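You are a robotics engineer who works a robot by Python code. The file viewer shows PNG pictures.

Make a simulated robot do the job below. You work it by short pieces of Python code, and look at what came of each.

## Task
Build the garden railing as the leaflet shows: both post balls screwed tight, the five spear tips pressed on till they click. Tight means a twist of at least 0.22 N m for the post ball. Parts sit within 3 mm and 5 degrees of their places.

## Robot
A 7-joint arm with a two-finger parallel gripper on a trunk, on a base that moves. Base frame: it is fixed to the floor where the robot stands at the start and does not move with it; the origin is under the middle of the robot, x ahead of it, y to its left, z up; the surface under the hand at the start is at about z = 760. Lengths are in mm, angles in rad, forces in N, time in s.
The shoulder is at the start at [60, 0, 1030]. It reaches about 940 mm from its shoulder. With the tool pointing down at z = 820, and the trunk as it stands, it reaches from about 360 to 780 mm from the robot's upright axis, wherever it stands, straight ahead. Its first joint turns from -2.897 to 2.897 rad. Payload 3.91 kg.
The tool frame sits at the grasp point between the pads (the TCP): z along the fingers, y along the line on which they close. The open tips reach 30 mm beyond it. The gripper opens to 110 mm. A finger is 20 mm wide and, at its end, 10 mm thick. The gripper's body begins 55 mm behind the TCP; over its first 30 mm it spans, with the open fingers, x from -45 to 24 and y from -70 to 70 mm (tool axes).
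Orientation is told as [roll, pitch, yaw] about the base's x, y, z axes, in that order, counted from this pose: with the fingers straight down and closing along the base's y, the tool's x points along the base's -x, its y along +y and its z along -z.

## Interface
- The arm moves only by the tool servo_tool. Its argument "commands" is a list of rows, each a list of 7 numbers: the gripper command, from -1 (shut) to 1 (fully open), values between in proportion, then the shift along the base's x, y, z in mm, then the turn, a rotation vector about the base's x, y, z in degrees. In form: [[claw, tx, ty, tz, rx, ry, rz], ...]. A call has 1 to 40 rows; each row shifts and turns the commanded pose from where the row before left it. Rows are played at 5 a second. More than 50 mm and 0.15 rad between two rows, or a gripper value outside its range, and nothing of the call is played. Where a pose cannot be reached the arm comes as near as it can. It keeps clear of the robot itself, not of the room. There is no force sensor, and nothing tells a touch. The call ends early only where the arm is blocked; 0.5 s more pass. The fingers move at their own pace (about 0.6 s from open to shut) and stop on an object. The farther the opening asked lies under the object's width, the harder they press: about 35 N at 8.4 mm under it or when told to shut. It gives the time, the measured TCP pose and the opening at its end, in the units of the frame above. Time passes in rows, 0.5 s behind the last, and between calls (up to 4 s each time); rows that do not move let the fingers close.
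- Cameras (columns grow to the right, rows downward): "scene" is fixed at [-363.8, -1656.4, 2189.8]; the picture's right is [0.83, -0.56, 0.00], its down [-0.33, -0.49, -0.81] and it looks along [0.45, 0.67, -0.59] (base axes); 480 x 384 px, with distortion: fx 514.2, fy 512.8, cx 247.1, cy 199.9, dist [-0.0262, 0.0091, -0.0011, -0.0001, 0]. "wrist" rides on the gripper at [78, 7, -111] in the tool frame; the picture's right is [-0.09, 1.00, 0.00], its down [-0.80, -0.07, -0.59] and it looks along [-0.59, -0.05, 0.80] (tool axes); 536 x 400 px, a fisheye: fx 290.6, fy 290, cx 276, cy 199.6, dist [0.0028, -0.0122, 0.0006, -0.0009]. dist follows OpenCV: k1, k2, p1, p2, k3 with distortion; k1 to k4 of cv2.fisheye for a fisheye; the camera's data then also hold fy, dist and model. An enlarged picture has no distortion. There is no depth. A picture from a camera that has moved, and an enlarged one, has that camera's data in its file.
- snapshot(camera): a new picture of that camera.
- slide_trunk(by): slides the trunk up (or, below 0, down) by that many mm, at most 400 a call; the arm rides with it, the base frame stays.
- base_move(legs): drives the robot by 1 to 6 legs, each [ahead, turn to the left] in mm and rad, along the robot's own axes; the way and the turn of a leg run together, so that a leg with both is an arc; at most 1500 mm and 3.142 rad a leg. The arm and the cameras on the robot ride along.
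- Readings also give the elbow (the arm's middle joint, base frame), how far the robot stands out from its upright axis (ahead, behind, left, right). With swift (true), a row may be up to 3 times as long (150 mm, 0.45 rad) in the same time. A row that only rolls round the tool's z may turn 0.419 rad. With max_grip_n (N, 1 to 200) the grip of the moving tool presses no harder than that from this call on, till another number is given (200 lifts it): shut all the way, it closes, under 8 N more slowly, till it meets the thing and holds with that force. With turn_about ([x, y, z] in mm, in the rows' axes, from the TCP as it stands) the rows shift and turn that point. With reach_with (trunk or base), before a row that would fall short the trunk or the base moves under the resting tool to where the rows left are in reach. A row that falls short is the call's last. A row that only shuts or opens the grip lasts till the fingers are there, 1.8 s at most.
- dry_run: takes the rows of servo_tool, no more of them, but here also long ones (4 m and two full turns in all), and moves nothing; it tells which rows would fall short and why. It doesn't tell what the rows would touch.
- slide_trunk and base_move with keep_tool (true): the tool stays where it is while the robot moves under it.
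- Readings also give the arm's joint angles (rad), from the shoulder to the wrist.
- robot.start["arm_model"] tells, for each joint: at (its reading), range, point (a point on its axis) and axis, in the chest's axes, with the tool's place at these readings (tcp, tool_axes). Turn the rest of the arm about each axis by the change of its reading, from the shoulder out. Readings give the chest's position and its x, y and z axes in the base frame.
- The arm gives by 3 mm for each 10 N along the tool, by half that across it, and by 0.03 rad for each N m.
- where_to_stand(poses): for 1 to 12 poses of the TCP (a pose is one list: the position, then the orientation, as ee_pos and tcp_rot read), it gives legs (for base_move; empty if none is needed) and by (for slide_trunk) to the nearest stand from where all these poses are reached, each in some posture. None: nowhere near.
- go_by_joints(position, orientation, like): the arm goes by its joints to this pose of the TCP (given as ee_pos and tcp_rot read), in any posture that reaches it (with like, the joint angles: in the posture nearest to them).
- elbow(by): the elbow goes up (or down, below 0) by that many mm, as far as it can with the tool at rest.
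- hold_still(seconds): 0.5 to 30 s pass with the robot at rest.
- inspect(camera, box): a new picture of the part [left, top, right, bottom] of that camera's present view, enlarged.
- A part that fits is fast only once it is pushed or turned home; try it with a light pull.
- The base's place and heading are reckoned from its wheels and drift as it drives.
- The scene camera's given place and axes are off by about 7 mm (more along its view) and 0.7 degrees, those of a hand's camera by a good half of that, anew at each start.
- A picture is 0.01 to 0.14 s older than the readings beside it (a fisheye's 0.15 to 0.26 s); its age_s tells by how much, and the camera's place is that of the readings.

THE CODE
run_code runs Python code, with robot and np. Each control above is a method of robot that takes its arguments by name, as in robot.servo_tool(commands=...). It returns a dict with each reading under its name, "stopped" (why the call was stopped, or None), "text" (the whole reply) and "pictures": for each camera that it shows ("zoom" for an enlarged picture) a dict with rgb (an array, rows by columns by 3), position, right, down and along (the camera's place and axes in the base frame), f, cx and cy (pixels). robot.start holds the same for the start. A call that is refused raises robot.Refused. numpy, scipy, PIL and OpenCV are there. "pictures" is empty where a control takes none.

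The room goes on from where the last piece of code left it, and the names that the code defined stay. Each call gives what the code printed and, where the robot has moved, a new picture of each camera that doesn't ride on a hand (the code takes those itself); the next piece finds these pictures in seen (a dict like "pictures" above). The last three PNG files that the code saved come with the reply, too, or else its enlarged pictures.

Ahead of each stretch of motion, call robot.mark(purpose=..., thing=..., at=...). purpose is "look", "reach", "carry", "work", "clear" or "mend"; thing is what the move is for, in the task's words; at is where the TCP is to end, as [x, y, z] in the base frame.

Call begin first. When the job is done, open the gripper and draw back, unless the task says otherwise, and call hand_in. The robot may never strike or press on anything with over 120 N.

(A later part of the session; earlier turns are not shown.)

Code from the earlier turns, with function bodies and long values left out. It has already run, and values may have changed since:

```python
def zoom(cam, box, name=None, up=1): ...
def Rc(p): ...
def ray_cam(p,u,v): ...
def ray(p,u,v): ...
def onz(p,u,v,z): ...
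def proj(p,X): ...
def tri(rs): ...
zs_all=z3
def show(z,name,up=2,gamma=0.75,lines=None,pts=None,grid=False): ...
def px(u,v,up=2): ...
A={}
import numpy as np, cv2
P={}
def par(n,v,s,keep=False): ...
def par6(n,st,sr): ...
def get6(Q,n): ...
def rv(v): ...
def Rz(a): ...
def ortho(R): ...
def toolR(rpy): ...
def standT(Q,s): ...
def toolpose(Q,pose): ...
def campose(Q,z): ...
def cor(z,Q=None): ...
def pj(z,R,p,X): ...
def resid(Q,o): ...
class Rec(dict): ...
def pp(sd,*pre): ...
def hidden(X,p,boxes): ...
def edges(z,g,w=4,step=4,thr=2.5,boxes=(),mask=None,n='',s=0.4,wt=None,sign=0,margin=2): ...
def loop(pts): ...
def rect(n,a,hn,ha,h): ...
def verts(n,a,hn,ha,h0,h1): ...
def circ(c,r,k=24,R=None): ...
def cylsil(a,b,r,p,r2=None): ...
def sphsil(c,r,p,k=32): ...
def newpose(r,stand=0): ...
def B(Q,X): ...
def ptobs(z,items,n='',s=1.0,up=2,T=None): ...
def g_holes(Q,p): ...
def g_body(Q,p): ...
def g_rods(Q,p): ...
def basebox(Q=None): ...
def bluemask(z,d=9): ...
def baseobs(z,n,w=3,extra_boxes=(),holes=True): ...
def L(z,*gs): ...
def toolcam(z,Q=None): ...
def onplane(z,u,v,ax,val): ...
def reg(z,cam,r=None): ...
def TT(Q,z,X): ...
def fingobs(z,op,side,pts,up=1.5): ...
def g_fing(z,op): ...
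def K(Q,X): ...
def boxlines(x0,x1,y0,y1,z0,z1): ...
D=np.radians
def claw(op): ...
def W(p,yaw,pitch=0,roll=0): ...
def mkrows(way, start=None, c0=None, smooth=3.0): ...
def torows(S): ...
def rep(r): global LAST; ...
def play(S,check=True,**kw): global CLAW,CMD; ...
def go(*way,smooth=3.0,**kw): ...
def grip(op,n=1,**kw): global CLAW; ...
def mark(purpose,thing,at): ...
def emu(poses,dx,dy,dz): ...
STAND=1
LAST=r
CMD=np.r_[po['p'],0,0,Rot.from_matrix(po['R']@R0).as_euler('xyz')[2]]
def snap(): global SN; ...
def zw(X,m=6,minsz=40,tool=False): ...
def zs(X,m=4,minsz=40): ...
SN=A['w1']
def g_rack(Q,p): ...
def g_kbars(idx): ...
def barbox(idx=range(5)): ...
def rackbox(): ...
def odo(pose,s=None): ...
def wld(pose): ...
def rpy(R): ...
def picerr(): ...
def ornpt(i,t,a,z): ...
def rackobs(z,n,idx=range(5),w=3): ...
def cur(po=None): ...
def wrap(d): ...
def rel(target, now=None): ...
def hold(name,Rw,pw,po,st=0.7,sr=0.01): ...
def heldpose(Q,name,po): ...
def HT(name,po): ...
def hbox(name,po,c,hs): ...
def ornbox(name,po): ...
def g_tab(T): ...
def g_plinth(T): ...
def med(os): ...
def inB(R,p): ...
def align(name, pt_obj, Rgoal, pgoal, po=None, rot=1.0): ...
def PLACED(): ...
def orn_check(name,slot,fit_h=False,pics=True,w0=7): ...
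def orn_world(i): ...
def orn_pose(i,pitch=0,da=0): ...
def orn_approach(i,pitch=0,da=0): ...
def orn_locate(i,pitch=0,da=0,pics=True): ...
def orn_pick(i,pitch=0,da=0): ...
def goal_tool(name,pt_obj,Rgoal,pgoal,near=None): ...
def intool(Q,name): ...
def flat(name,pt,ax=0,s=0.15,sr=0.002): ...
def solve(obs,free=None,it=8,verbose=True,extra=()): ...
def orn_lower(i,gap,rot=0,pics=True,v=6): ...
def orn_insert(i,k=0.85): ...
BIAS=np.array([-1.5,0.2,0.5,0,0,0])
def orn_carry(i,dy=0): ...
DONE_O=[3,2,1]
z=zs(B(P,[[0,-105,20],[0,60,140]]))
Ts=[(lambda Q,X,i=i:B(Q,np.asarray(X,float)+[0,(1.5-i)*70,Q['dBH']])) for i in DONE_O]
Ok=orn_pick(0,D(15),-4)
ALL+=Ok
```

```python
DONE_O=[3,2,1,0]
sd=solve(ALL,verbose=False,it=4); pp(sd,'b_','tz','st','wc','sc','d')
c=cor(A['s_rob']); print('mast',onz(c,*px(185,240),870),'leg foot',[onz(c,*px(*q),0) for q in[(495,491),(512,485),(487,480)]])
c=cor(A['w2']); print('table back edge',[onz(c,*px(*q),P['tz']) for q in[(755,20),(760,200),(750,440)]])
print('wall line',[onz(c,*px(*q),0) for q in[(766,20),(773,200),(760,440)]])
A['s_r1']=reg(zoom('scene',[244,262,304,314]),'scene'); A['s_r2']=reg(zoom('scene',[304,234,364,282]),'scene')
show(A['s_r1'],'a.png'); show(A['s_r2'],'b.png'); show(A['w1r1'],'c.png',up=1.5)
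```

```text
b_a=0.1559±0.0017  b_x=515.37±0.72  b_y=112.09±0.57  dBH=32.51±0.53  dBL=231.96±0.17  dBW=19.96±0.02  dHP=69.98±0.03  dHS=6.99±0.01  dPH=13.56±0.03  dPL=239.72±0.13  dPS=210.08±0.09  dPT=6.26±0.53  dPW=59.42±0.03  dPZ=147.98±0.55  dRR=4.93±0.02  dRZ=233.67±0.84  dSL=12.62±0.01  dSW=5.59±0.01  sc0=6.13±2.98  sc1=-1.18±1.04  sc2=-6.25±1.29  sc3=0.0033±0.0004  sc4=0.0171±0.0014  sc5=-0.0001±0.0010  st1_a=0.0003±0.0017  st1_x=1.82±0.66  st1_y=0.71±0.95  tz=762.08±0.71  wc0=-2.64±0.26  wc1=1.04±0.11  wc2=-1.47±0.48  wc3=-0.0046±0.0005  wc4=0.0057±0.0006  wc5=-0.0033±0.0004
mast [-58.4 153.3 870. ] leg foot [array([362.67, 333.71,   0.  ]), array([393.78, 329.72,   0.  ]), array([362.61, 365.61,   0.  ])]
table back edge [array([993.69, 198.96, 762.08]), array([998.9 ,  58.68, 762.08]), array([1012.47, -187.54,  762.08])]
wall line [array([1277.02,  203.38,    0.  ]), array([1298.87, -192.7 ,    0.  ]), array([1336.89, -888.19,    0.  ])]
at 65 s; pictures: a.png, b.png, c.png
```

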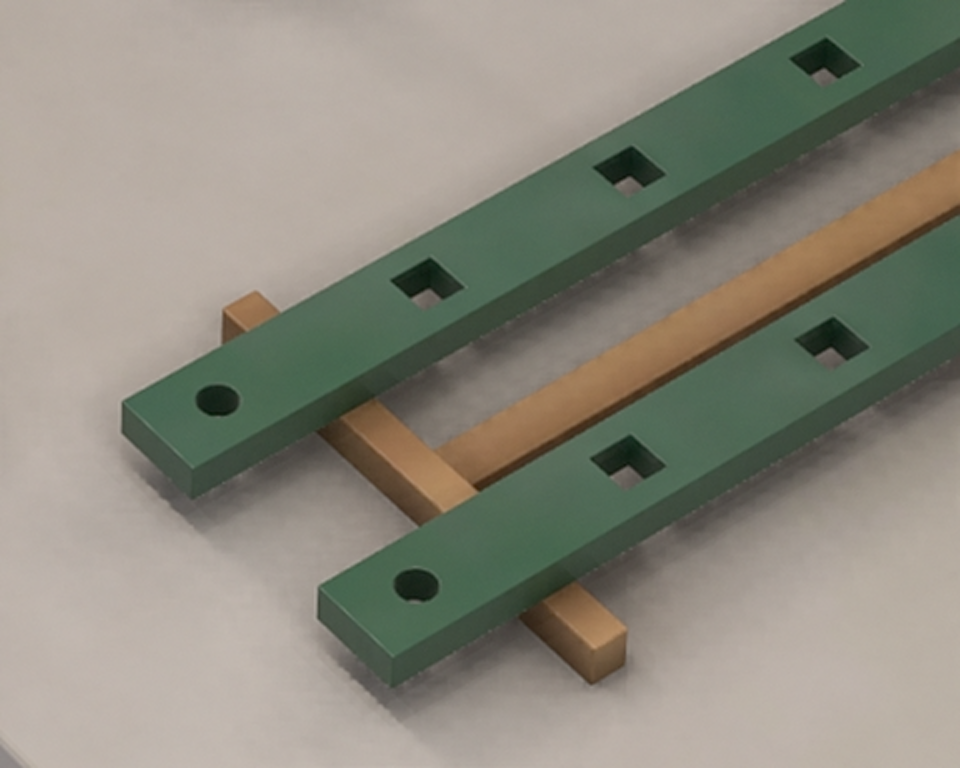

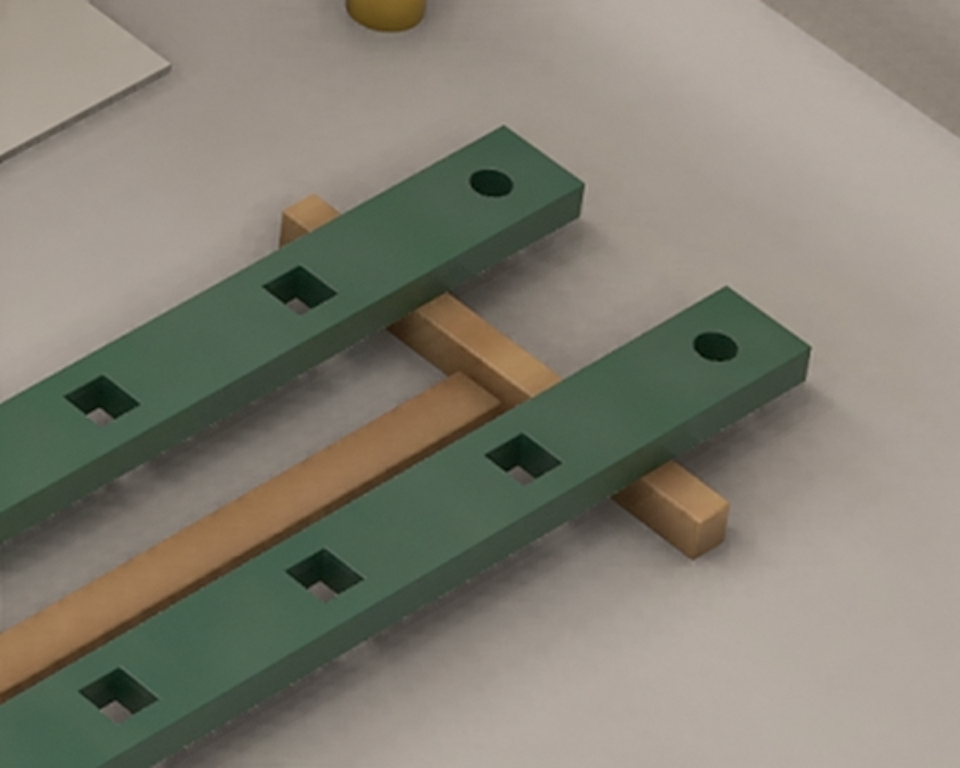

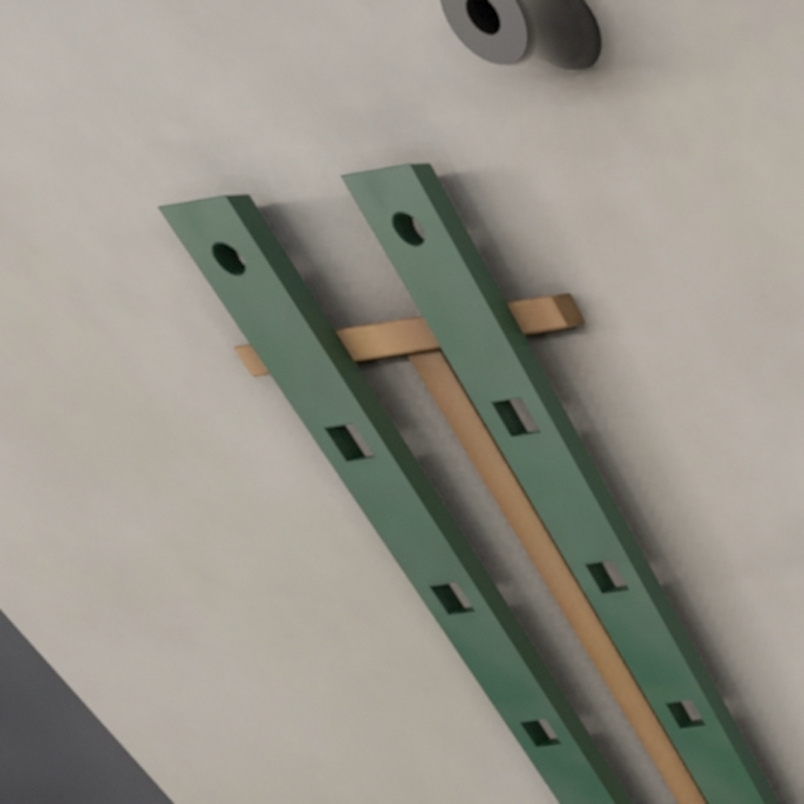

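```python
print('wall/floor',[onz(cor(zs_all),*px(*q),0) for q in[(690,662),(800,765)]])
for i,(x,y) in {1:(680,-552),2:(684,-632)}.items(): par(f'r{i}_x',x,20);par(f'r{i}_y',y,20);par(f'r{i}_a',D(92.6),.1)
for n,v,s in[('rZ',24,5),('rW',15,3),('rL',227,10),('rT',10,3),('rHS',7,1),('rR',5.7,1)]: par(n,v,s)
def RT(i): return lambda Q,X:np.asarray(X,float)@Rz(Q[f'r{i}_a']).T+np.array([Q[f'r{i}_x'],Q[f'r{i}_y'],Q['tz']+Q['rZ']])
ORP=[]
for i,(a,b,c_) in {1:([(122,402),(192,467),(194,498),(217,400)],[(504,125),(585,184),(583,215),(491,183)],[(341,176),(410,164),(430,165),(408,228)]),2:([(318,588),(392,655),(394,688),(416,585)],[(727,286),(811,347),(808,380),(715,346)],[(159,207),(229,196),(249,196),(229,258)])}.items():
    ORP+=[ptobs(A['s_r1'],list(zip(['rW,rL,0','-rW,rL,0','-rW,rL,-rT','0,210,0'],a)),'r1',T=RT(i)),ptobs(A['s_r2'],list(zip(['rW,-rL,0','-rW,-rL,0','-rW,-rL,-rT','0,-210,0'],b)),'r2',T=RT(i)),ptobs(A['w1r1'],list(zip(['-rW,rL,0','rW,rL,0','rW,rL,-rT','0,210,0'],c_)),'w',T=RT(i),up=1.5)]
sd=solve(ORP,free=['r'],verbose=False); med(ORP); pp(sd,'r')
def g_rail(T): return lambda Q,p:T(Q,rect(0,0,Q['rW'],Q['rL'],0)+rect(0,0,Q['rW'],Q['rL'],-Q['rT'])+verts(0,0,Q['rW'],Q['rL'],-Q['rT'],0))
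def g_railh(T):
    def g(Q,p):
        S=[]
        for i in range(5): S+=rect(0,(2-i)*70,Q['rHS'],Q['rHS'],0)
        return T(Q,np.concatenate([np.array(S,float)]+[circ([0,s*210,0],Q['rR'],16) for s in(1,-1)]))
    return g
def railbox(T):
    o=T(P,[0,0,0]); R=(T(P,np.eye(3))-o).T; return [(R,T(P,[0,0,-P['rT']/2]),[P['rW'],P['rL'],P['rT']/2])]
def railobs(z,T,n,w=3,ex=(),holes=True):
    m=bluemask(z); bx=railbox(T)+list(ex)
    o=[edges(z,g_rail(T),w=w,boxes=bx,mask=m,n=n+'e',s=.5,step=5)]
    if holes: o.append(edges(z,g_railh(T),w=w,boxes=bx,mask=m,n=n+'h',s=.35,step=3))
    return [x for x in o if len(x['uv'])>3]
for t in range(2):
    ORE=sum([railobs(A[k],RT(i),k+str(i)) for k in('s_r1','s_r2','w1r1','w1r2') for i in(1,2)],[])
    sd=solve(ORE,free=['r'],verbose=False)
med(ORE); pp(sd,'r')
sd=solve(ALL+ORE,verbose=False,it=4); med(ORE); pp(sd,'r','tz','sc','b_')
def rframe(pose,c,hd):
    q=np.array(pose,float); q[:2]=(Rz(-hd)@np.r_[q[:2]-np.array(c),0])[:2]; q[5]-=hd; return q
def emu2(poses,c,hd,dz=0):
    here=np.array(LAST['robot x, y, heading']); S=[np.append(CMD,-.4)]
    for p in poses:
        q=rframe(p,c,hd); q[:2]=(Rz(here[2])@np.r_[q[:2],0])[:2]+here[:2]; q[5]+=here[2]; q[2]-=dz; S.append(np.append(q,-.4))
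    print(robot.dry_run(commands=torows(np.array(S)))['text'])
C2=(222,-245);H2=D(-15); ba=P['b_a']; pR=B(P,[0,-210,0]); pL=B(P,[0,210,0]); bc=B(P,[0,0,0])
pre=W([560,-300,1120],D(-15))
emu2([pre,W([680,-552,900],D(3)),W([680,-552,805],D(3)),W([680,-552,1090],D(3)),W([600,-250,1090],D(-50)),W(bc+[0,0,300],ba-np.pi/2),W(bc+[0,0,178],ba-np.pi/2)],C2,H2)
for yw in(180,120,-120,90): emu2([pre,W([406,-481,1000],D(yw/2)),W([406,-481,900],D(yw)),W([406,-481,805],D(yw))],C2,H2)
for yw in(0,-81,99): emu2([pre,W(pR+[0,0,300],D(yw)),W(pR+[0,0,200],D(yw))],C2,H2)
emu2([pre,W([880,-360,1100],D(90)),W([909,-360,900],D(90),0,0),W([909,-360,810],D(90))],C2,H2)
```

```text
wall/floor [array([1062.1 , -516.68,    0.  ]), array([1067.13, -788.9 ,    0.  ])]
r1:0.47(4) r2:0.28(4) w:0.39(4) r1:0.50(4) r2:0.26(4) w:0.60(4)
r1_a=1.62±0.00  r1_x=678.90±0.19  r1_y=-551.19±0.21  r2_a=1.62±0.00  r2_x=682.71±0.19  r2_y=-631.17±0.20  rL=230.09±0.17  rT=11.02±0.38  rW=14.85±0.17  rZ=23.31±0.21
s_r11e:0.22(256) s_r11h:0.21(86) s_r12e:0.18(208) s_r12h:0.27(64) s_r21e:0.24(181) s_r21h:0.56(64) s_r22e:0.26(238) s_r22h:0.51(92) w1r11e:0.21(217) w1r11h:0.41(77) w1r12e:0.19(214) w1r12h:0.39(63) w1r21e:1.15(230) w1r21h:0.46(71) w1r22e:0.36(317) w1r22h:0.42(101)
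r1_a=1.62±0.00  r1_x=678.60±0.02  r1_y=-550.97±0.02  r2_a=1.62±0.00  r2_x=682.27±0.02  r2_y=-630.88±0.02  rHS=6.98±0.01  rL=230.30±0.06  rR=5.59±0.03  rT=11.28±0.05  rW=15.03±0.02  rZ=23.29±0.02
s_r11e:0.21(256) s_r11h:0.12(86) s_r12e:0.14(208) s_r12h:0.11(64) s_r21e:0.22(181) s_r21h:0.15(64) s_r22e:0.15(238) s_r22h:0.14(92) w1r11e:0.15(217) w1r11h:0.15(77) w1r12e:0.14(214) w1r12h:0.18(63) w1r21e:1.12(230) w1r21h:0.16(71) w1r22e:0.26(317) w1r22h:0.13(101)
b_a=0.1560±0.0017  b_x=515.47±0.72  b_y=111.70±0.56  r1_a=1.62±0.00  r1_x=678.27±0.92  r1_y=-551.07±0.72  r2_a=1.62±0.00  r2_x=681.99±1.03  r2_y=-630.92±0.73  rHS=6.98±0.01  rL=229.97±0.07  rR=5.59±0.02  rT=11.22±0.05  rW=14.99±0.02  rZ=24.07±0.55  sc0=6.48±2.96  sc1=-0.25±0.81  sc2=-2.79±0.72  sc3=0.0037±0.0003  sc4=0.0169±0.0014  sc5=-0.0004±0.0010  tz=762.18±0.70
every row is in reach
would fall short: row 2, 3, 4 (row 2: joint 4 at its end (1 is at the shoulder); short by 172.0 mm and 1.187 rad; another posture of the arm reaches the last pose; with reach_with the robot looks for a place from which the rows are in reach)
would fall short: row 2, 3, 4 (row 2: joint 4 at its end (1 is at the shoulder); short by 168.0 mm and 0.838 rad; another posture of the arm reaches the last pose; with reach_with the robot looks for a place from which the rows are in reach)
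would fall short: row 2, 3, 4 (row 2: joint 4 at its end (1 is at the shoulder); short by 171.0 mm and 0.489 rad; another posture of the arm reaches the last pose; with reach_with the robot looks for a place from which the rows are in reach)
would fall short: row 2, 3, 4 (row 2: joint 4 at its end (1 is at the shoulder); short by 170.0 mm and 0.663 rad; another posture of the arm reaches the last pose; with reach_with the robot looks for a place from which the rows are in reach)
every row is in reach
every row is in reach
every row is in reach
every row is in reach
at 65 s; pictures: scene
```

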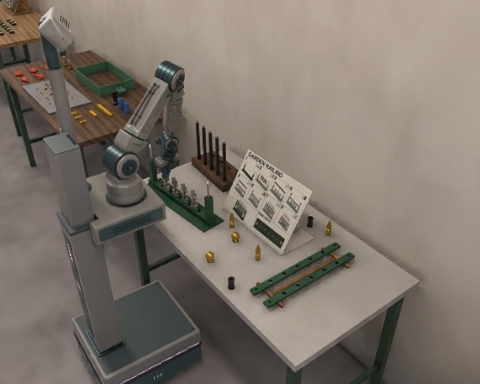

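```python
ALL+=ORE
mark('clear','ornament',[505,26,1120])
a=CMD.copy(); a[2]+=3; b=CMD.copy(); b[2]+=60; c=CMD.copy(); c[2]=1020; c[1]-=50; c[0]+=15; c[3:5]=0
go((a,30,1.5),(b,30,25),(c,40,45),(W([520,26,1120],D(10)),46,45,8.3))
snap(); z=zs(B(P,[[0,-105,20],[0,105,140]]))
Ts=[(lambda Q,X,i=i:B(Q,np.asarray(X,float)+[0,(1.5-i)*70,Q['dBH']])) for i in DONE_O]
show(cor(z),'c.png',up=2,pts=np.concatenate([T(P,[[s*P['kOT'],0,100] for s in(-1,1)]) for T in Ts]))
zb=zw(B(P,[[-60,-240,0],[60,-240,0],[0,100,130],[0,-210,235]])); show(cor(zb),'b.png',up=1.5,lines=L(zb,g_holes,g_rods))
```

```text
t 70.1 ee [520.0, 26.8, 1121.9] [0.0, 0.002, 0.175] err [0.  0.8 1.9] [-0.3  2.   0.5] open 45.4 stopped None J [-0.43 -0.06 -0.33  2.36 -0.03  0.84 -0.06] chest z 1150.1
at 70 s; pictures: scene, c.png, b.png
```

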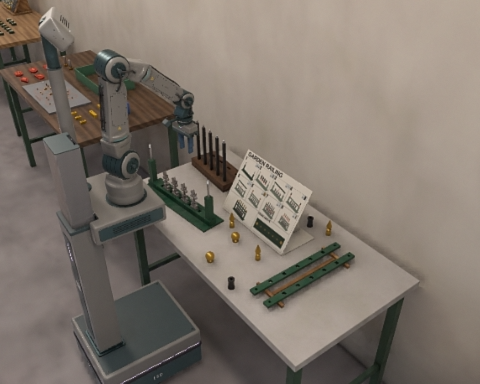

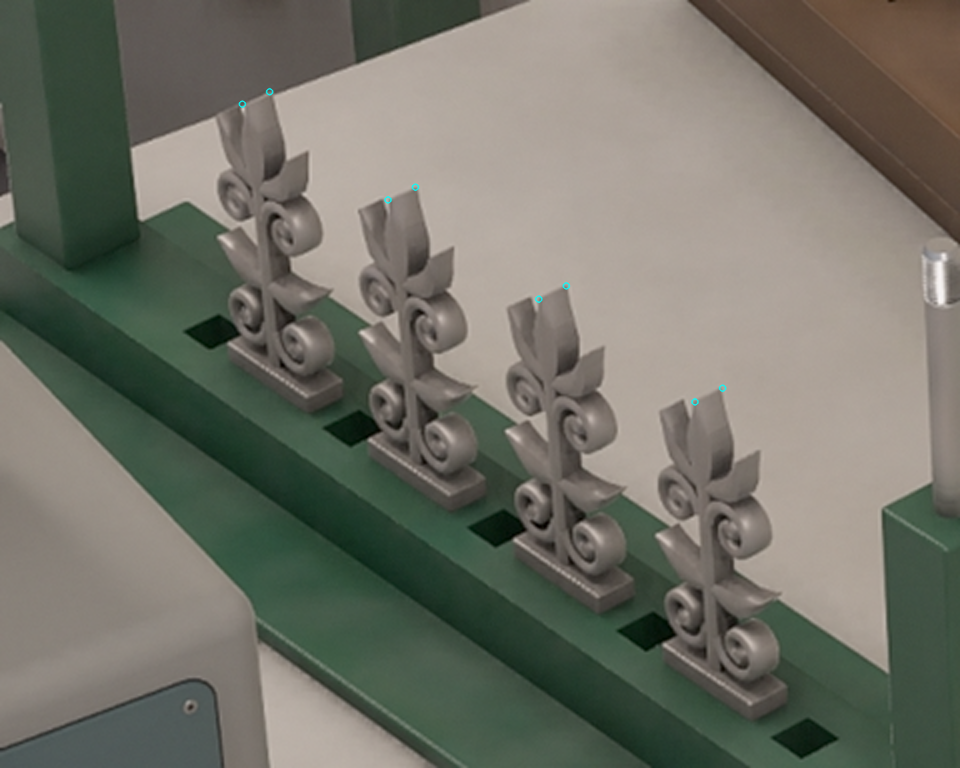

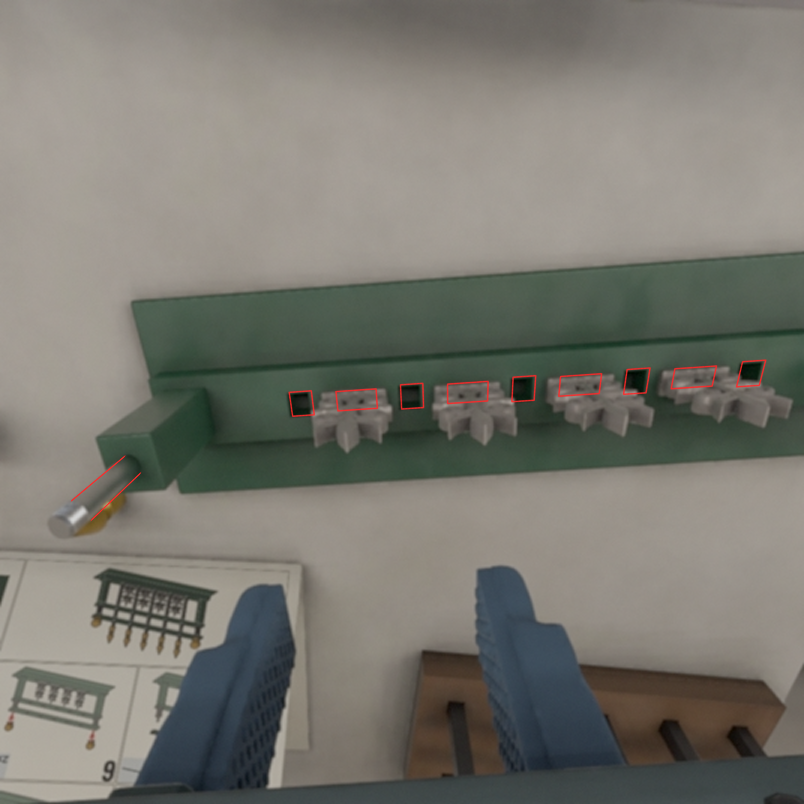

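```python
A['w6r']=zw(B(P,[[0,-210,200],[0,-210,236]]),m=10); A['w6b']=zb
A['w6L']=zw(B(P,[[-60,240,0],[60,240,0],[0,60,30],[0,210,235]]))
def g_holes5(Q,p):
    S=[]
    for i in range(5): S+=rect(0,(2-i)*Q['dHP'],Q['dHS'],Q['dHS'],Q['dBH'])
    return B(Q,S)
def baseobs(z,n,w=3,extra_boxes=(),holes=True):
    m=bluemask(z); bx=basebox()+list(extra_boxes)+PLACED()
    o=[edges(z,g_body,w=w,boxes=bx,mask=m,n=n+'b',s=0.7,step=6),edges(z,g_rods,w=w,boxes=bx,mask=m,n=n+'r',s=0.6)]
    if holes: o.append(edges(z,g_holes5,w=w,boxes=bx,mask=m,n=n+'h',s=0.3,step=3))
    return [x for x in o if len(x['uv'])>3]
for w_ in(5,3):
    O6=baseobs(A['w6b'],'6b',w=w_)+baseobs(A['w6r'],'6r',w=w_+2)+baseobs(A['w6L'],'6L',w=w_); solve(O6,free=[f"n{SN['pose']['id']}_"],verbose=False)
med(O6); ALL+=O6
def g_rodtop(s): return lambda Q,p:circ(B(Q,[0,s*Q['dPS'],Q['dRZ']]),5,24)
show(cor(A['w6r']),'a.png',up=1.5,lines=L(A['w6r'],g_rodtop(-1),g_rods))
mark('reach','rail',[678,-551,805])
r=robot.base_move(legs=[[0,D(-76)],[243,0],[0,D(61)]]); print(r['text'])
def newstand(r):
    global STAND,LAST,CMD
    s0=STAND; STAND+=1; LAST=r
    par(f'st{STAND}_x',P[f'st{s0}_x'],15);par(f'st{STAND}_y',P[f'st{s0}_y'],15);par(f'st{STAND}_a',P[f'st{s0}_a'],0.03)
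    snap(); po=SN['pose']; CMD=np.r_[(po['p']+r['ee_pos'])/2,0,0,(rpy(po['R'])[2]+r['tcp_rot'][2])/2]
newstand(r); print(CMD)
show(SN,'b.png')
zb=zw(B(P,[[-60,-240,0],[60,-240,0],[0,0,130],[0,-210,235]])); show(cor(zb),'c.png',up=1.5,lines=L(zb,g_holes5,g_body))
```

```text
6bb:0.19(347) 6br:0.17(18) 6bh:0.22(45) 6rb:1.75(74) 6rr:0.45(83) 6Lb:0.31(210) 6Lr:0.31(43) 6Lh:0.22(11)
time_s: 77.8
ee_pos: [586.4, -281.6, 1121.1]
tcp_rot: [0.001, 0.003, -0.041]
opening: 45.4
joint angles: [-0.429, -0.059, -0.33, 2.36, -0.026, 0.84, -0.058]
elbow: [302.4, -252.3, 1531.8]
trunk travel left (down, up): [-595.0, 15.0]
robot x, y, heading: [227.2, -231.0, -0.215]
stands out: [411.0, 251.0, 258.0, 258.0]
chest position: [227.8, -231.3, 1151.7]
chest axes: [[0.9765, -0.2156, 0.0], [0.2156, 0.9765, 0.0], [0.0, 0.0, 1.0]]
[ 585.56 -281.26 1120.97    0.      0.     -0.04]
at 78 s; pictures: scene, a.png, b.png, c.png
```

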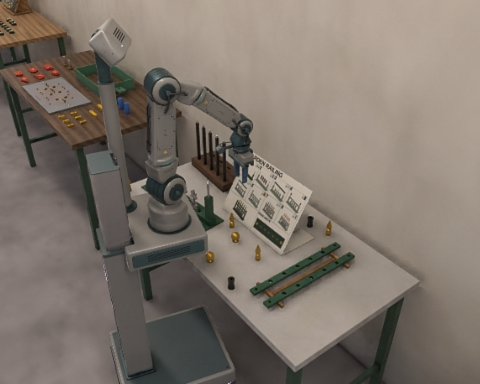

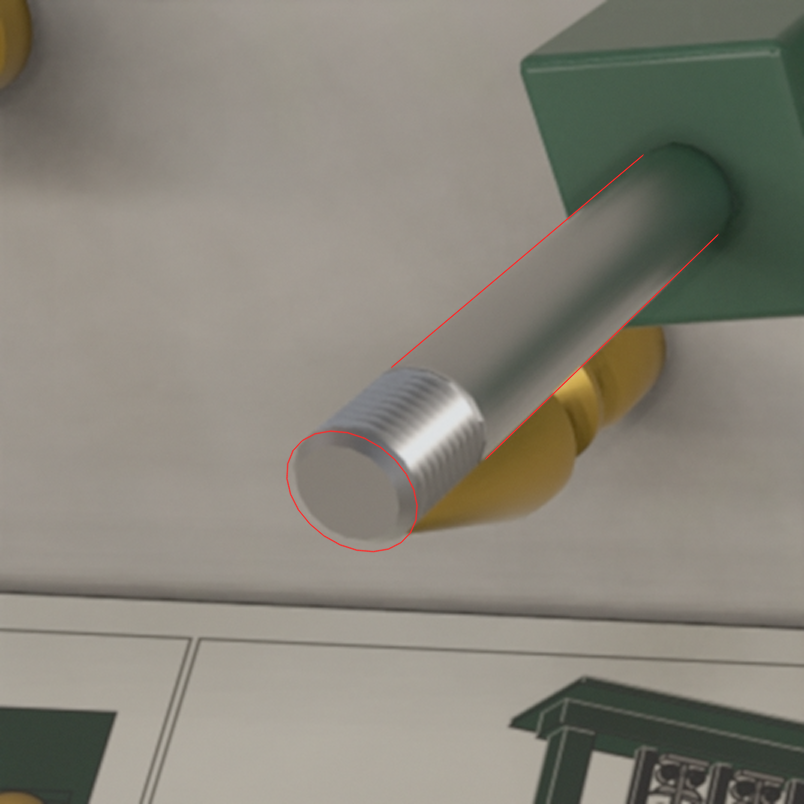

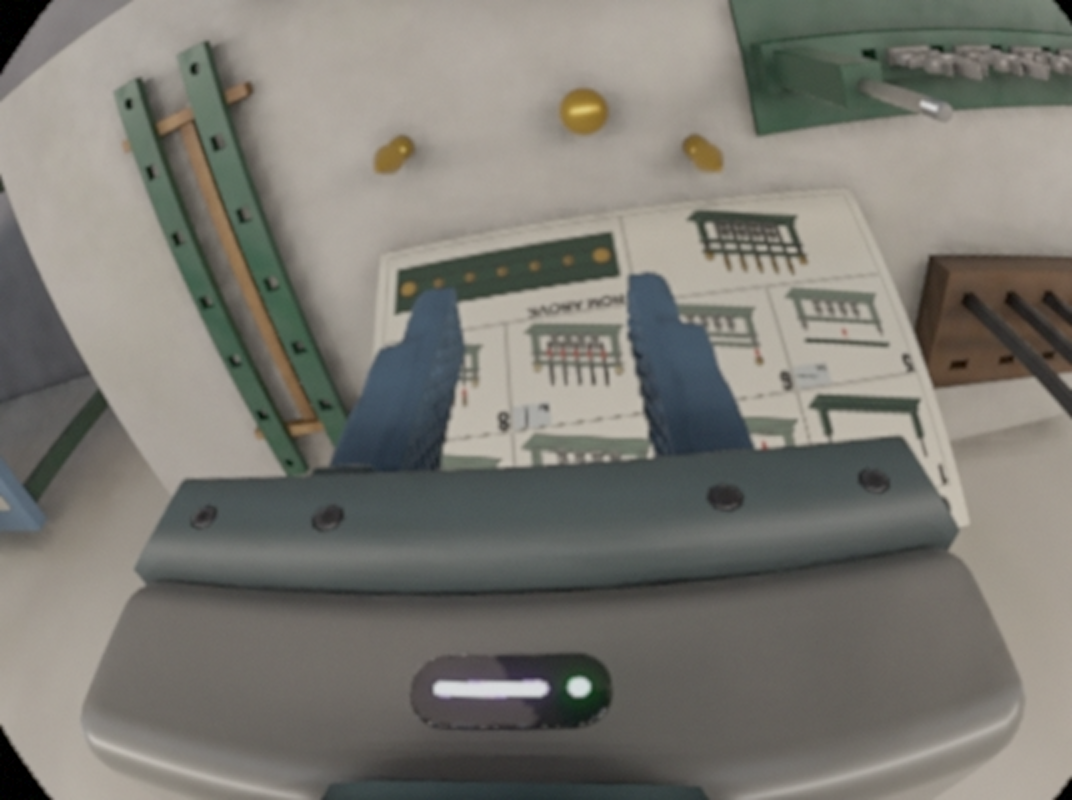

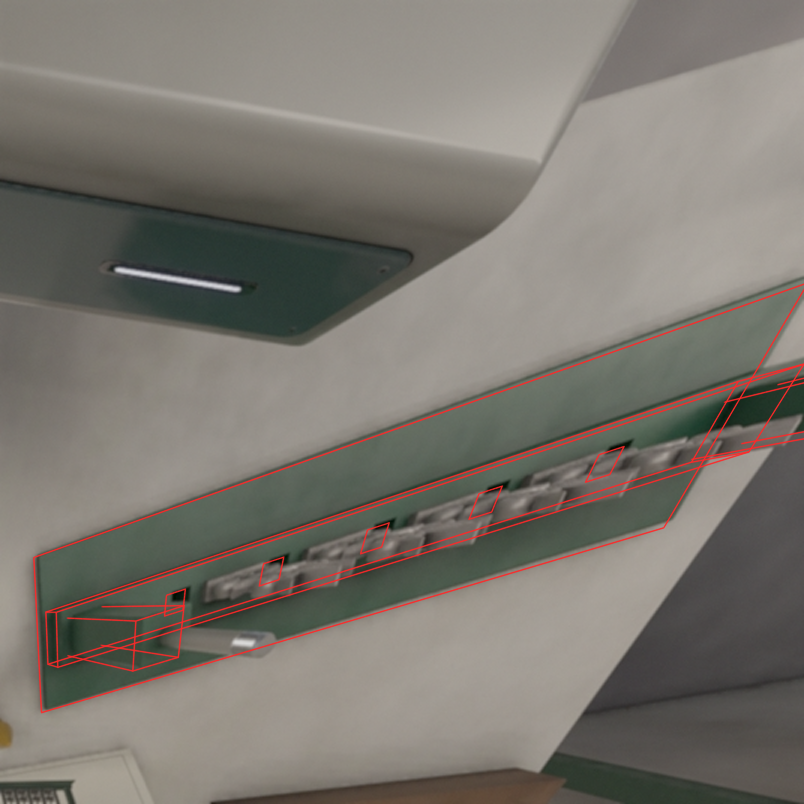

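```python
A['w7b']=zw(B(P,[[-60,-240,0],[60,-240,0],[0,-100,30],[0,-210,235]]))
A['w7r1']=zw([[450,-530,786],[450,-650,786],[680,-530,786],[680,-650,786]]); A['w7r2']=zw([[880,-530,786],[880,-640,786],[680,-530,786],[680,-650,786]])
A['w7k']=zw(K(P,[[-30,-155,0],[110,-155,40],[-30,50,40],[0,-124,200]]))
A['w7t2']=zw([[619,-169,762],[619,-169,840]],m=12); A['w7t3']=zw([[585,-408,762],[585,-408,840]],m=12); A['w7b1']=zw([[578,-259,762],[578,-259,810]],m=18)
for w_ in(14,8,4,3):
    O7=baseobs(A['w7b'],'7b',w=w_)+sum([railobs(A[k],RT(i),k+str(i),w=w_) for k in('w7r1','w7r2') for i in(1,2)],[])+rackobs(A['w7k'],'7k',w=w_)
    sd=solve(O7,free=['st2',f"n{SN['pose']['id']}_"],verbose=False)
med(O7); pp(sd,'st2','n')
show(cor(A['w7b']),'a.png',up=1.5,lines=L(A['w7b'],g_holes5,g_body,g_rods,g_rodtop(-1))); show(cor(A['w7r1']),'b.png',up=1.5,lines=L(A['w7r1'],*[f(RT(i)) for f in(g_rail,g_railh) for i in(1,2)]))
```

```text
7bb:2.69(528) 7br:0.39(50) 7bh:2.03(36) w7r11e:0.49(127) w7r11h:1.12(52) w7r12e:0.93(85) w7r12h:0.96(56) w7r21e:1.66(100) w7r21h:1.14(57) w7r22e:1.00(33) w7r22h:1.06(84) 7kk:0.84(146) 7kbars:2.00(286)
n24_0=0.00±0.50  n24_1=0.00±0.50  n24_2=-5.50±0.03  n24_3=0.0036±0.0002  n24_4=-0.0077±0.0001  n24_5=-0.0000±0.0015  st2_a=-0.0049±0.0015  st2_x=2.12±0.66  st2_y=1.14±1.01
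at 78 s; pictures: a.png, b.png
```

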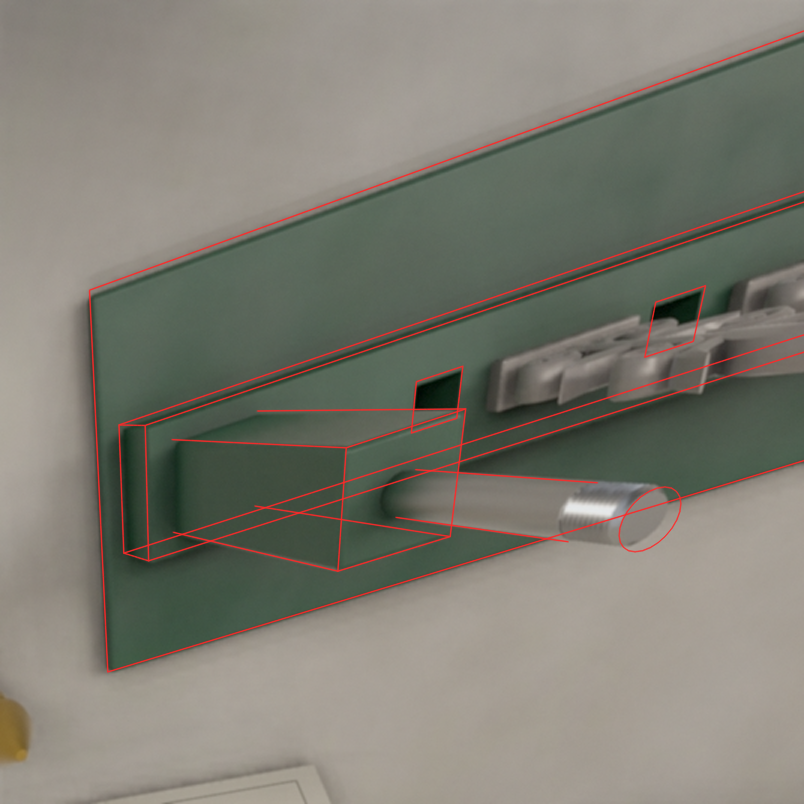

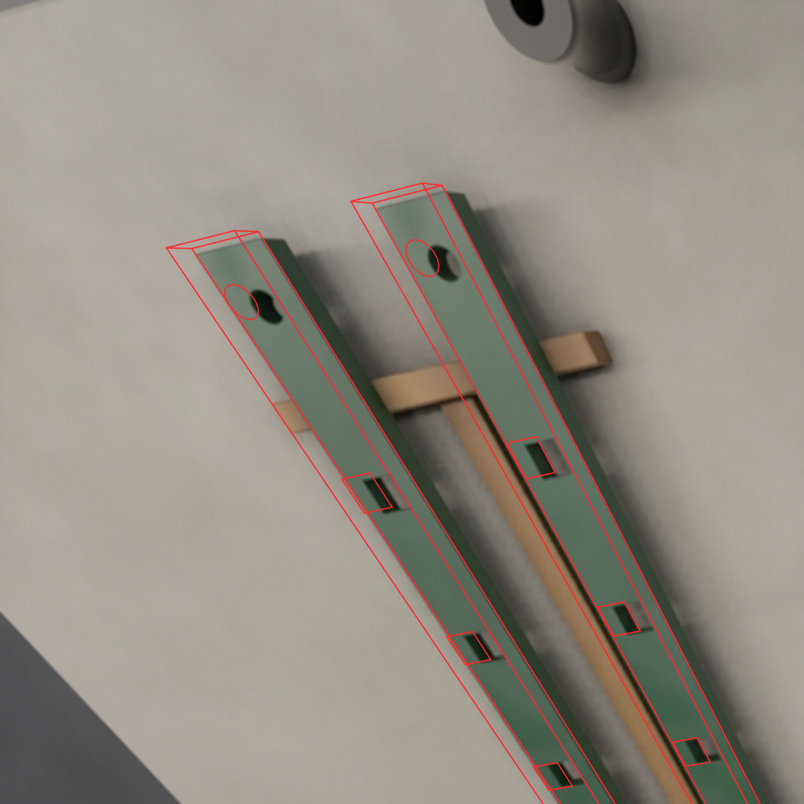

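```python
pid=f"n{SN['pose']['id']}_"
for i in range(6): P[f'{pid}{i}']=0
O7p=[ptobs(A['w7b'],[('-dPW,-dPL,dPT',(91,299)),('dPW,-dPL,dPT',(108,670)),('-dPH,-dPS-dPH,dPZ',(346,448)),('dPH,-dPS-dPH,dPZ',(338,570))],'b',up=1.5),ptobs(A['w7r1'],[('-rW,rL,0',(375,209)),('0,210,0',(444,263))],'r1',T=RT(1),up=1.5),ptobs(A['w7r1'],[('-rW,rL,0',(196,255)),('0,210,0',(266,307))],'r2',T=RT(2),up=1.5)]
sd=solve(O7p,free=['st2',pid],verbose=False); med(O7p); pp(sd,'st2','n')
for w_ in(4,3):
    O7=baseobs(A['w7b'],'7b',w=w_)+sum([railobs(A[k],RT(i),k+str(i),w=w_) for k in('w7r1','w7r2') for i in(1,2)],[])+rackobs(A['w7k'],'7k',w=w_)
    sd=solve(O7,free=['st2',pid],verbose=False)
med(O7); pp(sd,'st2','n')
ALL+=O7; sd=solve(ALL,verbose=False,it=4); med(O7); pp(sd,'st2',pid,'r1','r2','rZ','wc','tz','b_')
show(cor(A['w7b']),'a.png',up=1.5,lines=L(A['w7b'],g_holes5,g_body,g_rods,g_rodtop(-1)))
A['s_tip3']=zs([[585,-408,762],[585,-408,840]],minsz=30);A['s_ball1']=zs([[578,-259,762],[578,-259,810]],minsz=30);A['s_sp1']=zs([[406,-481,762],[406,-481,810]],minsz=30)
im=np.concatenate([A[k]['rgb'][:,120:360] for k in('s_tip3','s_ball1','s_sp1')],1); show(dict(rgb=im),'b.png',up=1.8)
print([A[k]['f'] for k in('s_tip3','s_ball1','s_sp1')])
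```

```text
b:0.68(4) r1:0.29(2) r2:0.54(2)
n24_0=0.00±0.50  n24_1=-0.00±0.50  n24_2=-0.03±0.34  n24_3=0.0007±0.0013  n24_4=0.0002±0.0013  n24_5=-0.0000±0.0015  st2_a=-0.0064±0.0016  st2_x=3.31±0.77  st2_y=-0.00±1.22
7bb:0.17(505) 7br:0.48(49) 7bh:0.17(35) w7r11e:0.11(211) w7r11h:0.22(74) w7r12e:0.11(216) w7r12h:0.16(67) w7r21e:0.17(323) w7r21h:0.10(103) w7r22e:0.27(428) w7r22h:0.20(119) 7kk:0.27(148) 7kbars:0.49(342)
n24_0=0.00±0.50  n24_1=-0.00±0.50  n24_2=-0.23±0.03  n24_3=-0.0005±0.0001  n24_4=-0.0012±0.0001  n24_5=-0.0000±0.0015  st2_a=-0.0062±0.0015  st2_x=3.01±0.66  st2_y=0.46±1.01
7bb:0.13(505) 7br:0.48(49) 7bh:0.12(35) w7r11e:0.11(211) w7r11h:0.20(74) w7r12e:0.09(216) w7r12h:0.16(67) w7r21e:0.18(323) w7r21h:0.10(103) w7r22e:0.23(428) w7r22h:0.20(119) 7kk:0.20(148) 7kbars:0.43(342)
b_a=0.1563±0.0017  b_x=515.50±0.71  b_y=111.67±0.56  n24_0=0.00±0.50  n24_1=-0.00±0.50  n24_2=-0.26±0.17  n24_3=-0.0006±0.0005  n24_4=-0.0012±0.0004  n24_5=-0.0000±0.0015  r1_a=1.62±0.00  r1_x=678.50±0.90  r1_y=-551.06±0.72  r2_a=1.62±0.00  r2_x=682.25±1.01  r2_y=-630.94±0.72  rZ=24.00±0.55  st2_a=-0.0062±0.0022  st2_x=3.13±0.88  st2_y=0.43±1.30  tz=762.29±0.69  wc0=-2.80±0.22  wc1=0.99±0.10  wc2=-1.35±0.46  wc3=-0.0047±0.0004  wc4=0.0059±0.0006  wc5=-0.0035±0.0004
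[7815.0, 7815.0, 7815.0]
at 78 s; pictures: a.png, b.png
```

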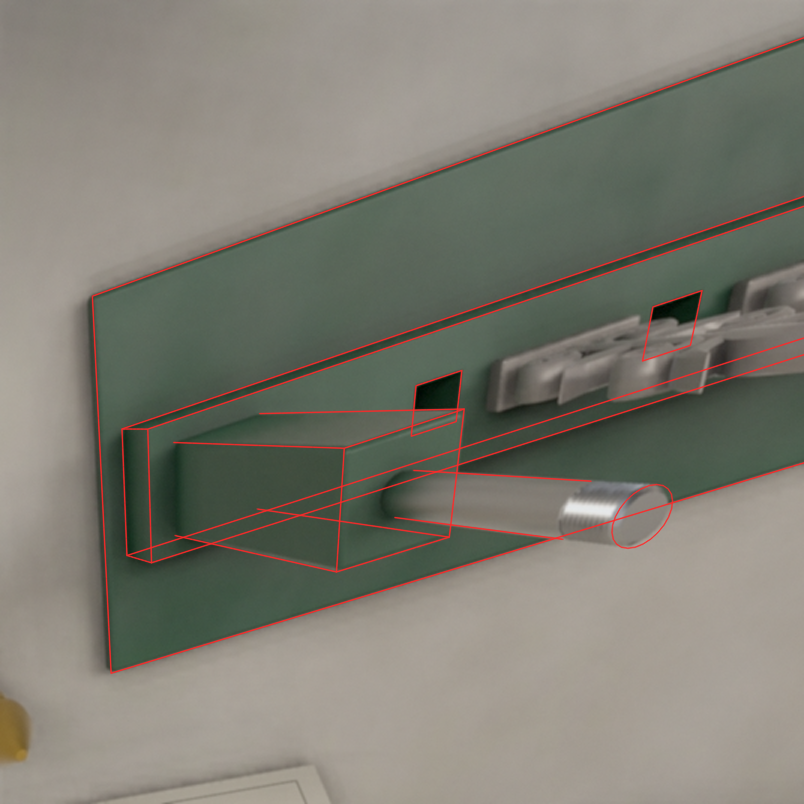

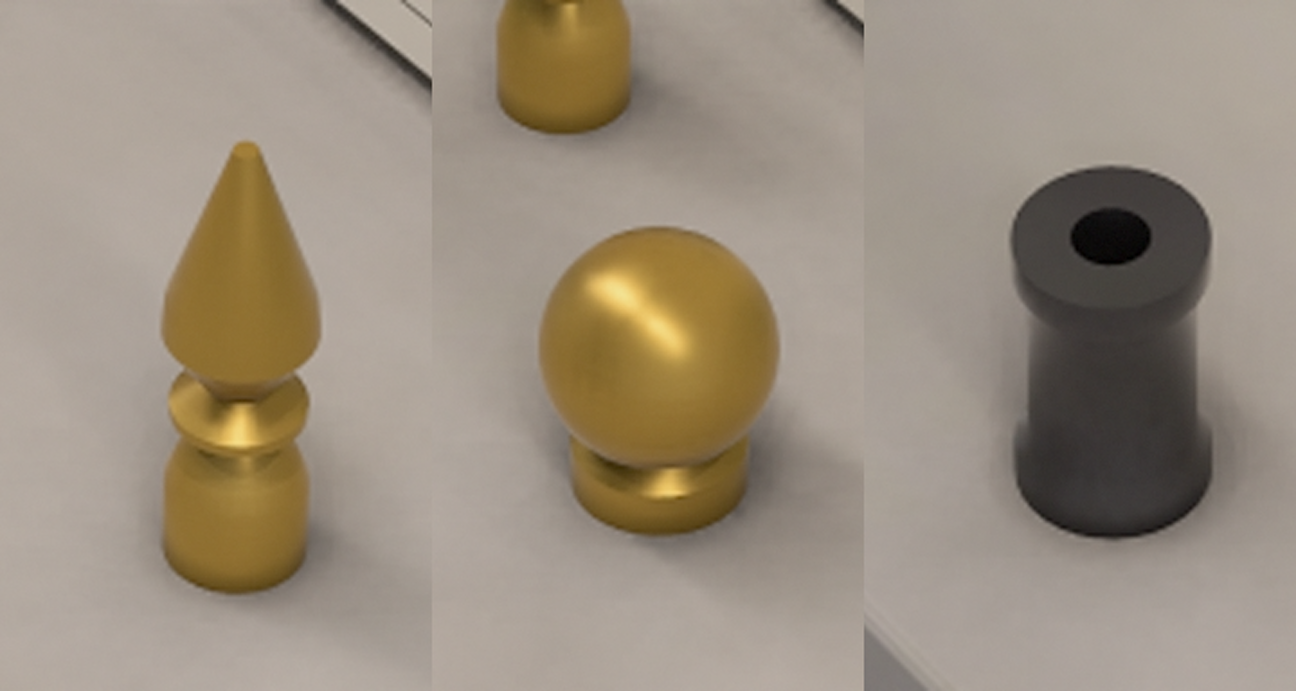

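```python
def rail_pose(i): return W(RT(i)(P,[0,0,16]),P[f'r{i}_a']-np.pi/2)
def rail_locate(i,others=()):
    snap(); T=RT(i); po=SN['pose']
    z1=zw(T(P,[[-25,85,0],[25,85,0],[-25,-30,0],[25,-30,0]])); z2=zw(T(P,[[-100,85,0],[25,85,0],[-100,-60,0],[25,-60,0]]))
    Tt=lambda Q,X:TT(Q,z1,X); Rt,pt=toolpose(P,po); gb=[(Rt,pt+Rt@[0,0,-90],[26,58,36])]
    for w_ in(12,6,3):
        Ok=railobs(z1,T,'a',w=w_,ex=gb)+sum([railobs(z2,RT(j),f'b{j}',w=w_*.6+1,ex=gb) for j in (i,)+tuple(others)],[])
        sd=solve(Ok,free=[f"n{po['id']}_"],verbose=False)
    med(Ok); print('to grasp',wrap(rail_pose(i)-cur())*[1,1,1,1e3,1e3,1e3],'true-cmd',wrap(cur()-wld(CMD))*[1,1,1,1e3,1e3,1e3])
    show(cor(z1),'b.png',up=1.5,lines=L(z1,g_rail(T),g_railh(T)))
    return Ok
g=odo(rail_pose(1)); mark('reach','rail',g)
a=g.copy(); a[2]=1000; a[0]-=40; a[1]+=30; b=g.copy(); b[2]+=90; h=g.copy(); h[2]+=30
go((a,46,45),(b,46,40),(h,46,22))
Ok=rail_locate(1,(2,)); show(SN,'a.png',up=1.5)
```

```text
t 81.1 ee [676.9, -549.3, 831.5] [0.002, 0.004, 0.054] err [-1.88 -2.02 -0.78] [1.8 4.1 1.1] open 45.4 stopped None J [ 0.27  0.95 -0.22  1.81  0.44  0.43 -1.08] chest z 1152.0
ae:0.38(442) ah:1.06(152) b1e:0.23(408) b1h:0.74(104) b2e:0.25(410) b2h:0.37(99)
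to grasp [  1.4    0.82 -30.27   4.5    0.23  -2.55] true-cmd [-1.4  -0.82  0.27 -4.5  -0.23  2.55]
at 81 s; pictures: scene, b.png, a.png
```

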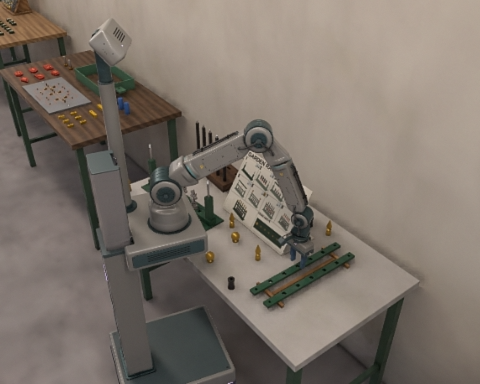

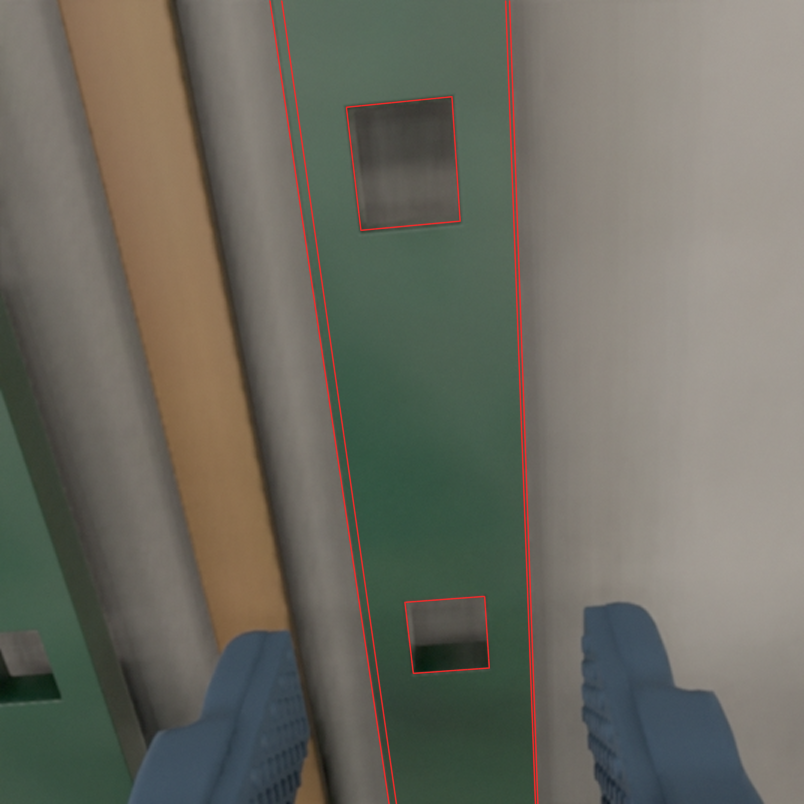

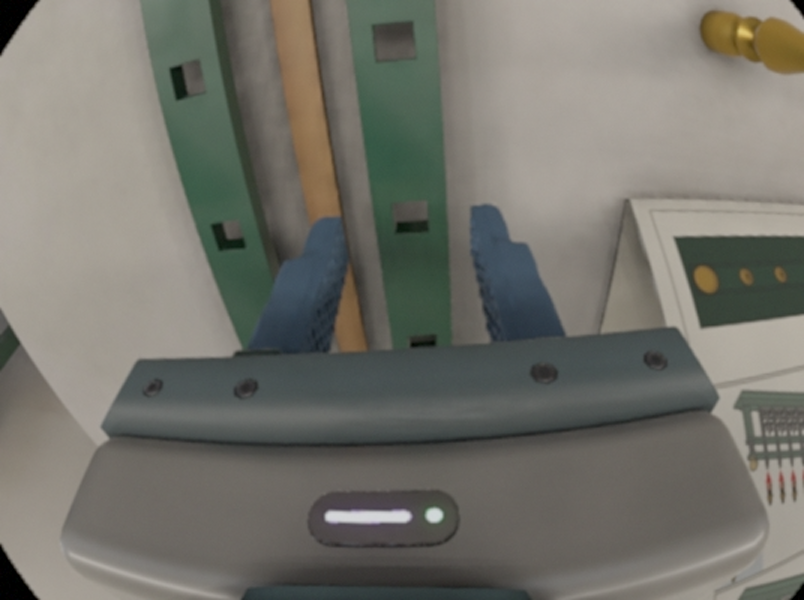

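```python
ALL+=Ok; sd=solve(ORE+O7+Ok,free=['r',f"n{SN['pose']['id']}_"],verbose=False); pp(sd,'r'); med(Ok)
c=rel(rail_pose(1)); c[3:]=CMD[3:]+0.6*(c[3:]-CMD[3:]); print((c-CMD)*[1,1,1,1e3,1e3,1e3])
go((c,40,15),smooth=2); grip(0)
Ok=rail_locate(1,(2,))
hold('hr1',Rz(P['r1_a']),RT(1)(P,[0,0,0]),SN['pose'],st=[1,0.7,0.7],sr=[0.01,0.01,0.01])
```

```text
r1_a=1.62±0.00  r1_x=678.48±0.02  r1_y=-551.07±0.01  r2_a=1.62±0.00  r2_x=682.27±0.02  r2_y=-630.92±0.01  rHS=7.10±0.01  rL=229.97±0.05  rR=5.61±0.02  rT=11.22±0.04  rW=14.93±0.01  rZ=23.98±0.01
ae:0.22(442) ah:0.76(152) b1e:0.17(408) b1h:0.55(104) b2e:0.13(410) b2h:0.37(99)
[  1.47   0.84 -30.41   2.19   0.2   -1.72]
t 82.7 ee [681.0, -547.7, 802.0] [0.004, 0.006, 0.054] err [ 0.75 -1.25  0.13] [1.5 5.9 2.8] open 40.5 stopped None J [ 0.29  1.02 -0.2   1.78  0.45  0.39 -1.08] chest z 1152.0
t 83.3 ee [680.9, -547.8, 801.7] [0.004, 0.006, 0.054] err [ 0.65 -1.35 -0.17] [1.5 5.9 2.8] open 29.8 stopped None J [ 0.29  1.02 -0.2   1.78  0.45  0.39 -1.08] chest z 1152.0
ae:0.24(866) ah:0.80(156) b1e:0.20(675) b1h:0.66(92) b2e:0.18(945) b2h:0.33(98)
to grasp [-0.52 -0.11  1.3   5.85 -0.63 -1.24] true-cmd [-0.97 -0.72 -0.9  -8.04  0.42  3.03]
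at 83 s; pictures: scene, b.png
```

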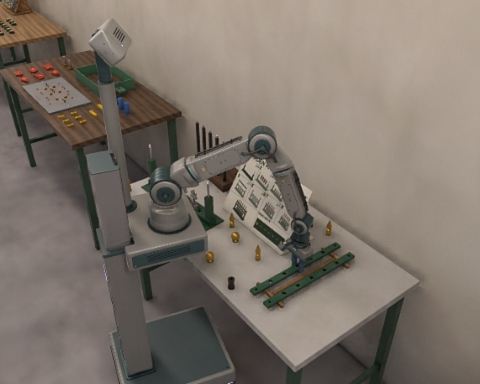

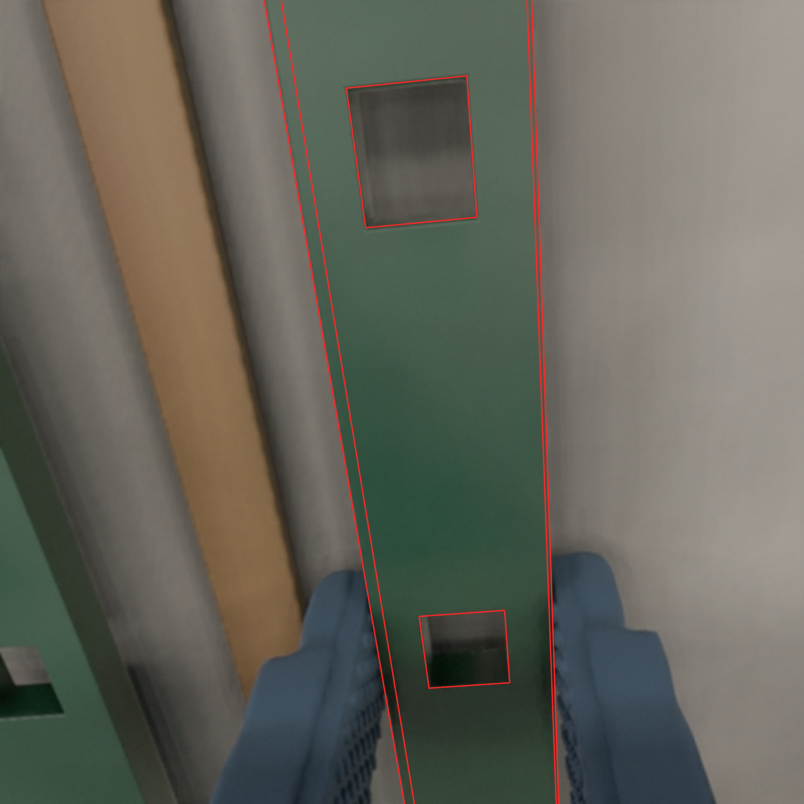

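```python
def rail_carry(i,gap=12):
    h=goal_tool(f'hr{i}',[0,0,-P['rT']],Rz(P['b_a']),B(P,[0,0,233.3+gap]))-BIAS
    mark('carry','rail',B(P,[0,0,148+27 if i==1 else 148+27+62]))
    a=CMD.copy(); a[2]+=25; b=CMD.copy(); b[2]=1085; b[0]-=10
    c=W([655,-250,1092],D(-32)); d=h.copy(); d[0]+=35; d[1]-=50; d[2]=1092; d[5]+=D(4); e=h.copy(); e[2]+=25
    go((a,0,15),(b,0,40),(c,0,40,5),(d,0,40,5),(e,0,25,3),(h,0,9))
rail_carry(1)
snap(); T=HT('hr1',SN['pose'])
zR=zs(B(P,[[0,-240,200],[0,-180,270]])); zL=zs(B(P,[[0,240,200],[0,180,270]]))
show(SN,'a.png',up=1.5); show(cor(zR),'b.png',lines=L(zR,g_rail(T),g_railh(T),g_rods)); show(cor(zL),'c.png',lines=L(zL,g_rail(T),g_railh(T),g_rods))
```

```text
t 90.5 ee [513.2, 112.5, 1031.5] [-0.006, -0.003, -1.408] err [-0.14 -1.21 -1.51] [-3.6 -0.4 -1. ] open 29.9 stopped None J [-1.36  0.39 -0.16  2.09  0.11  0.67  2.31] chest z 1152.1
at 91 s; pictures: scene, a.png, b.png, c.png
```

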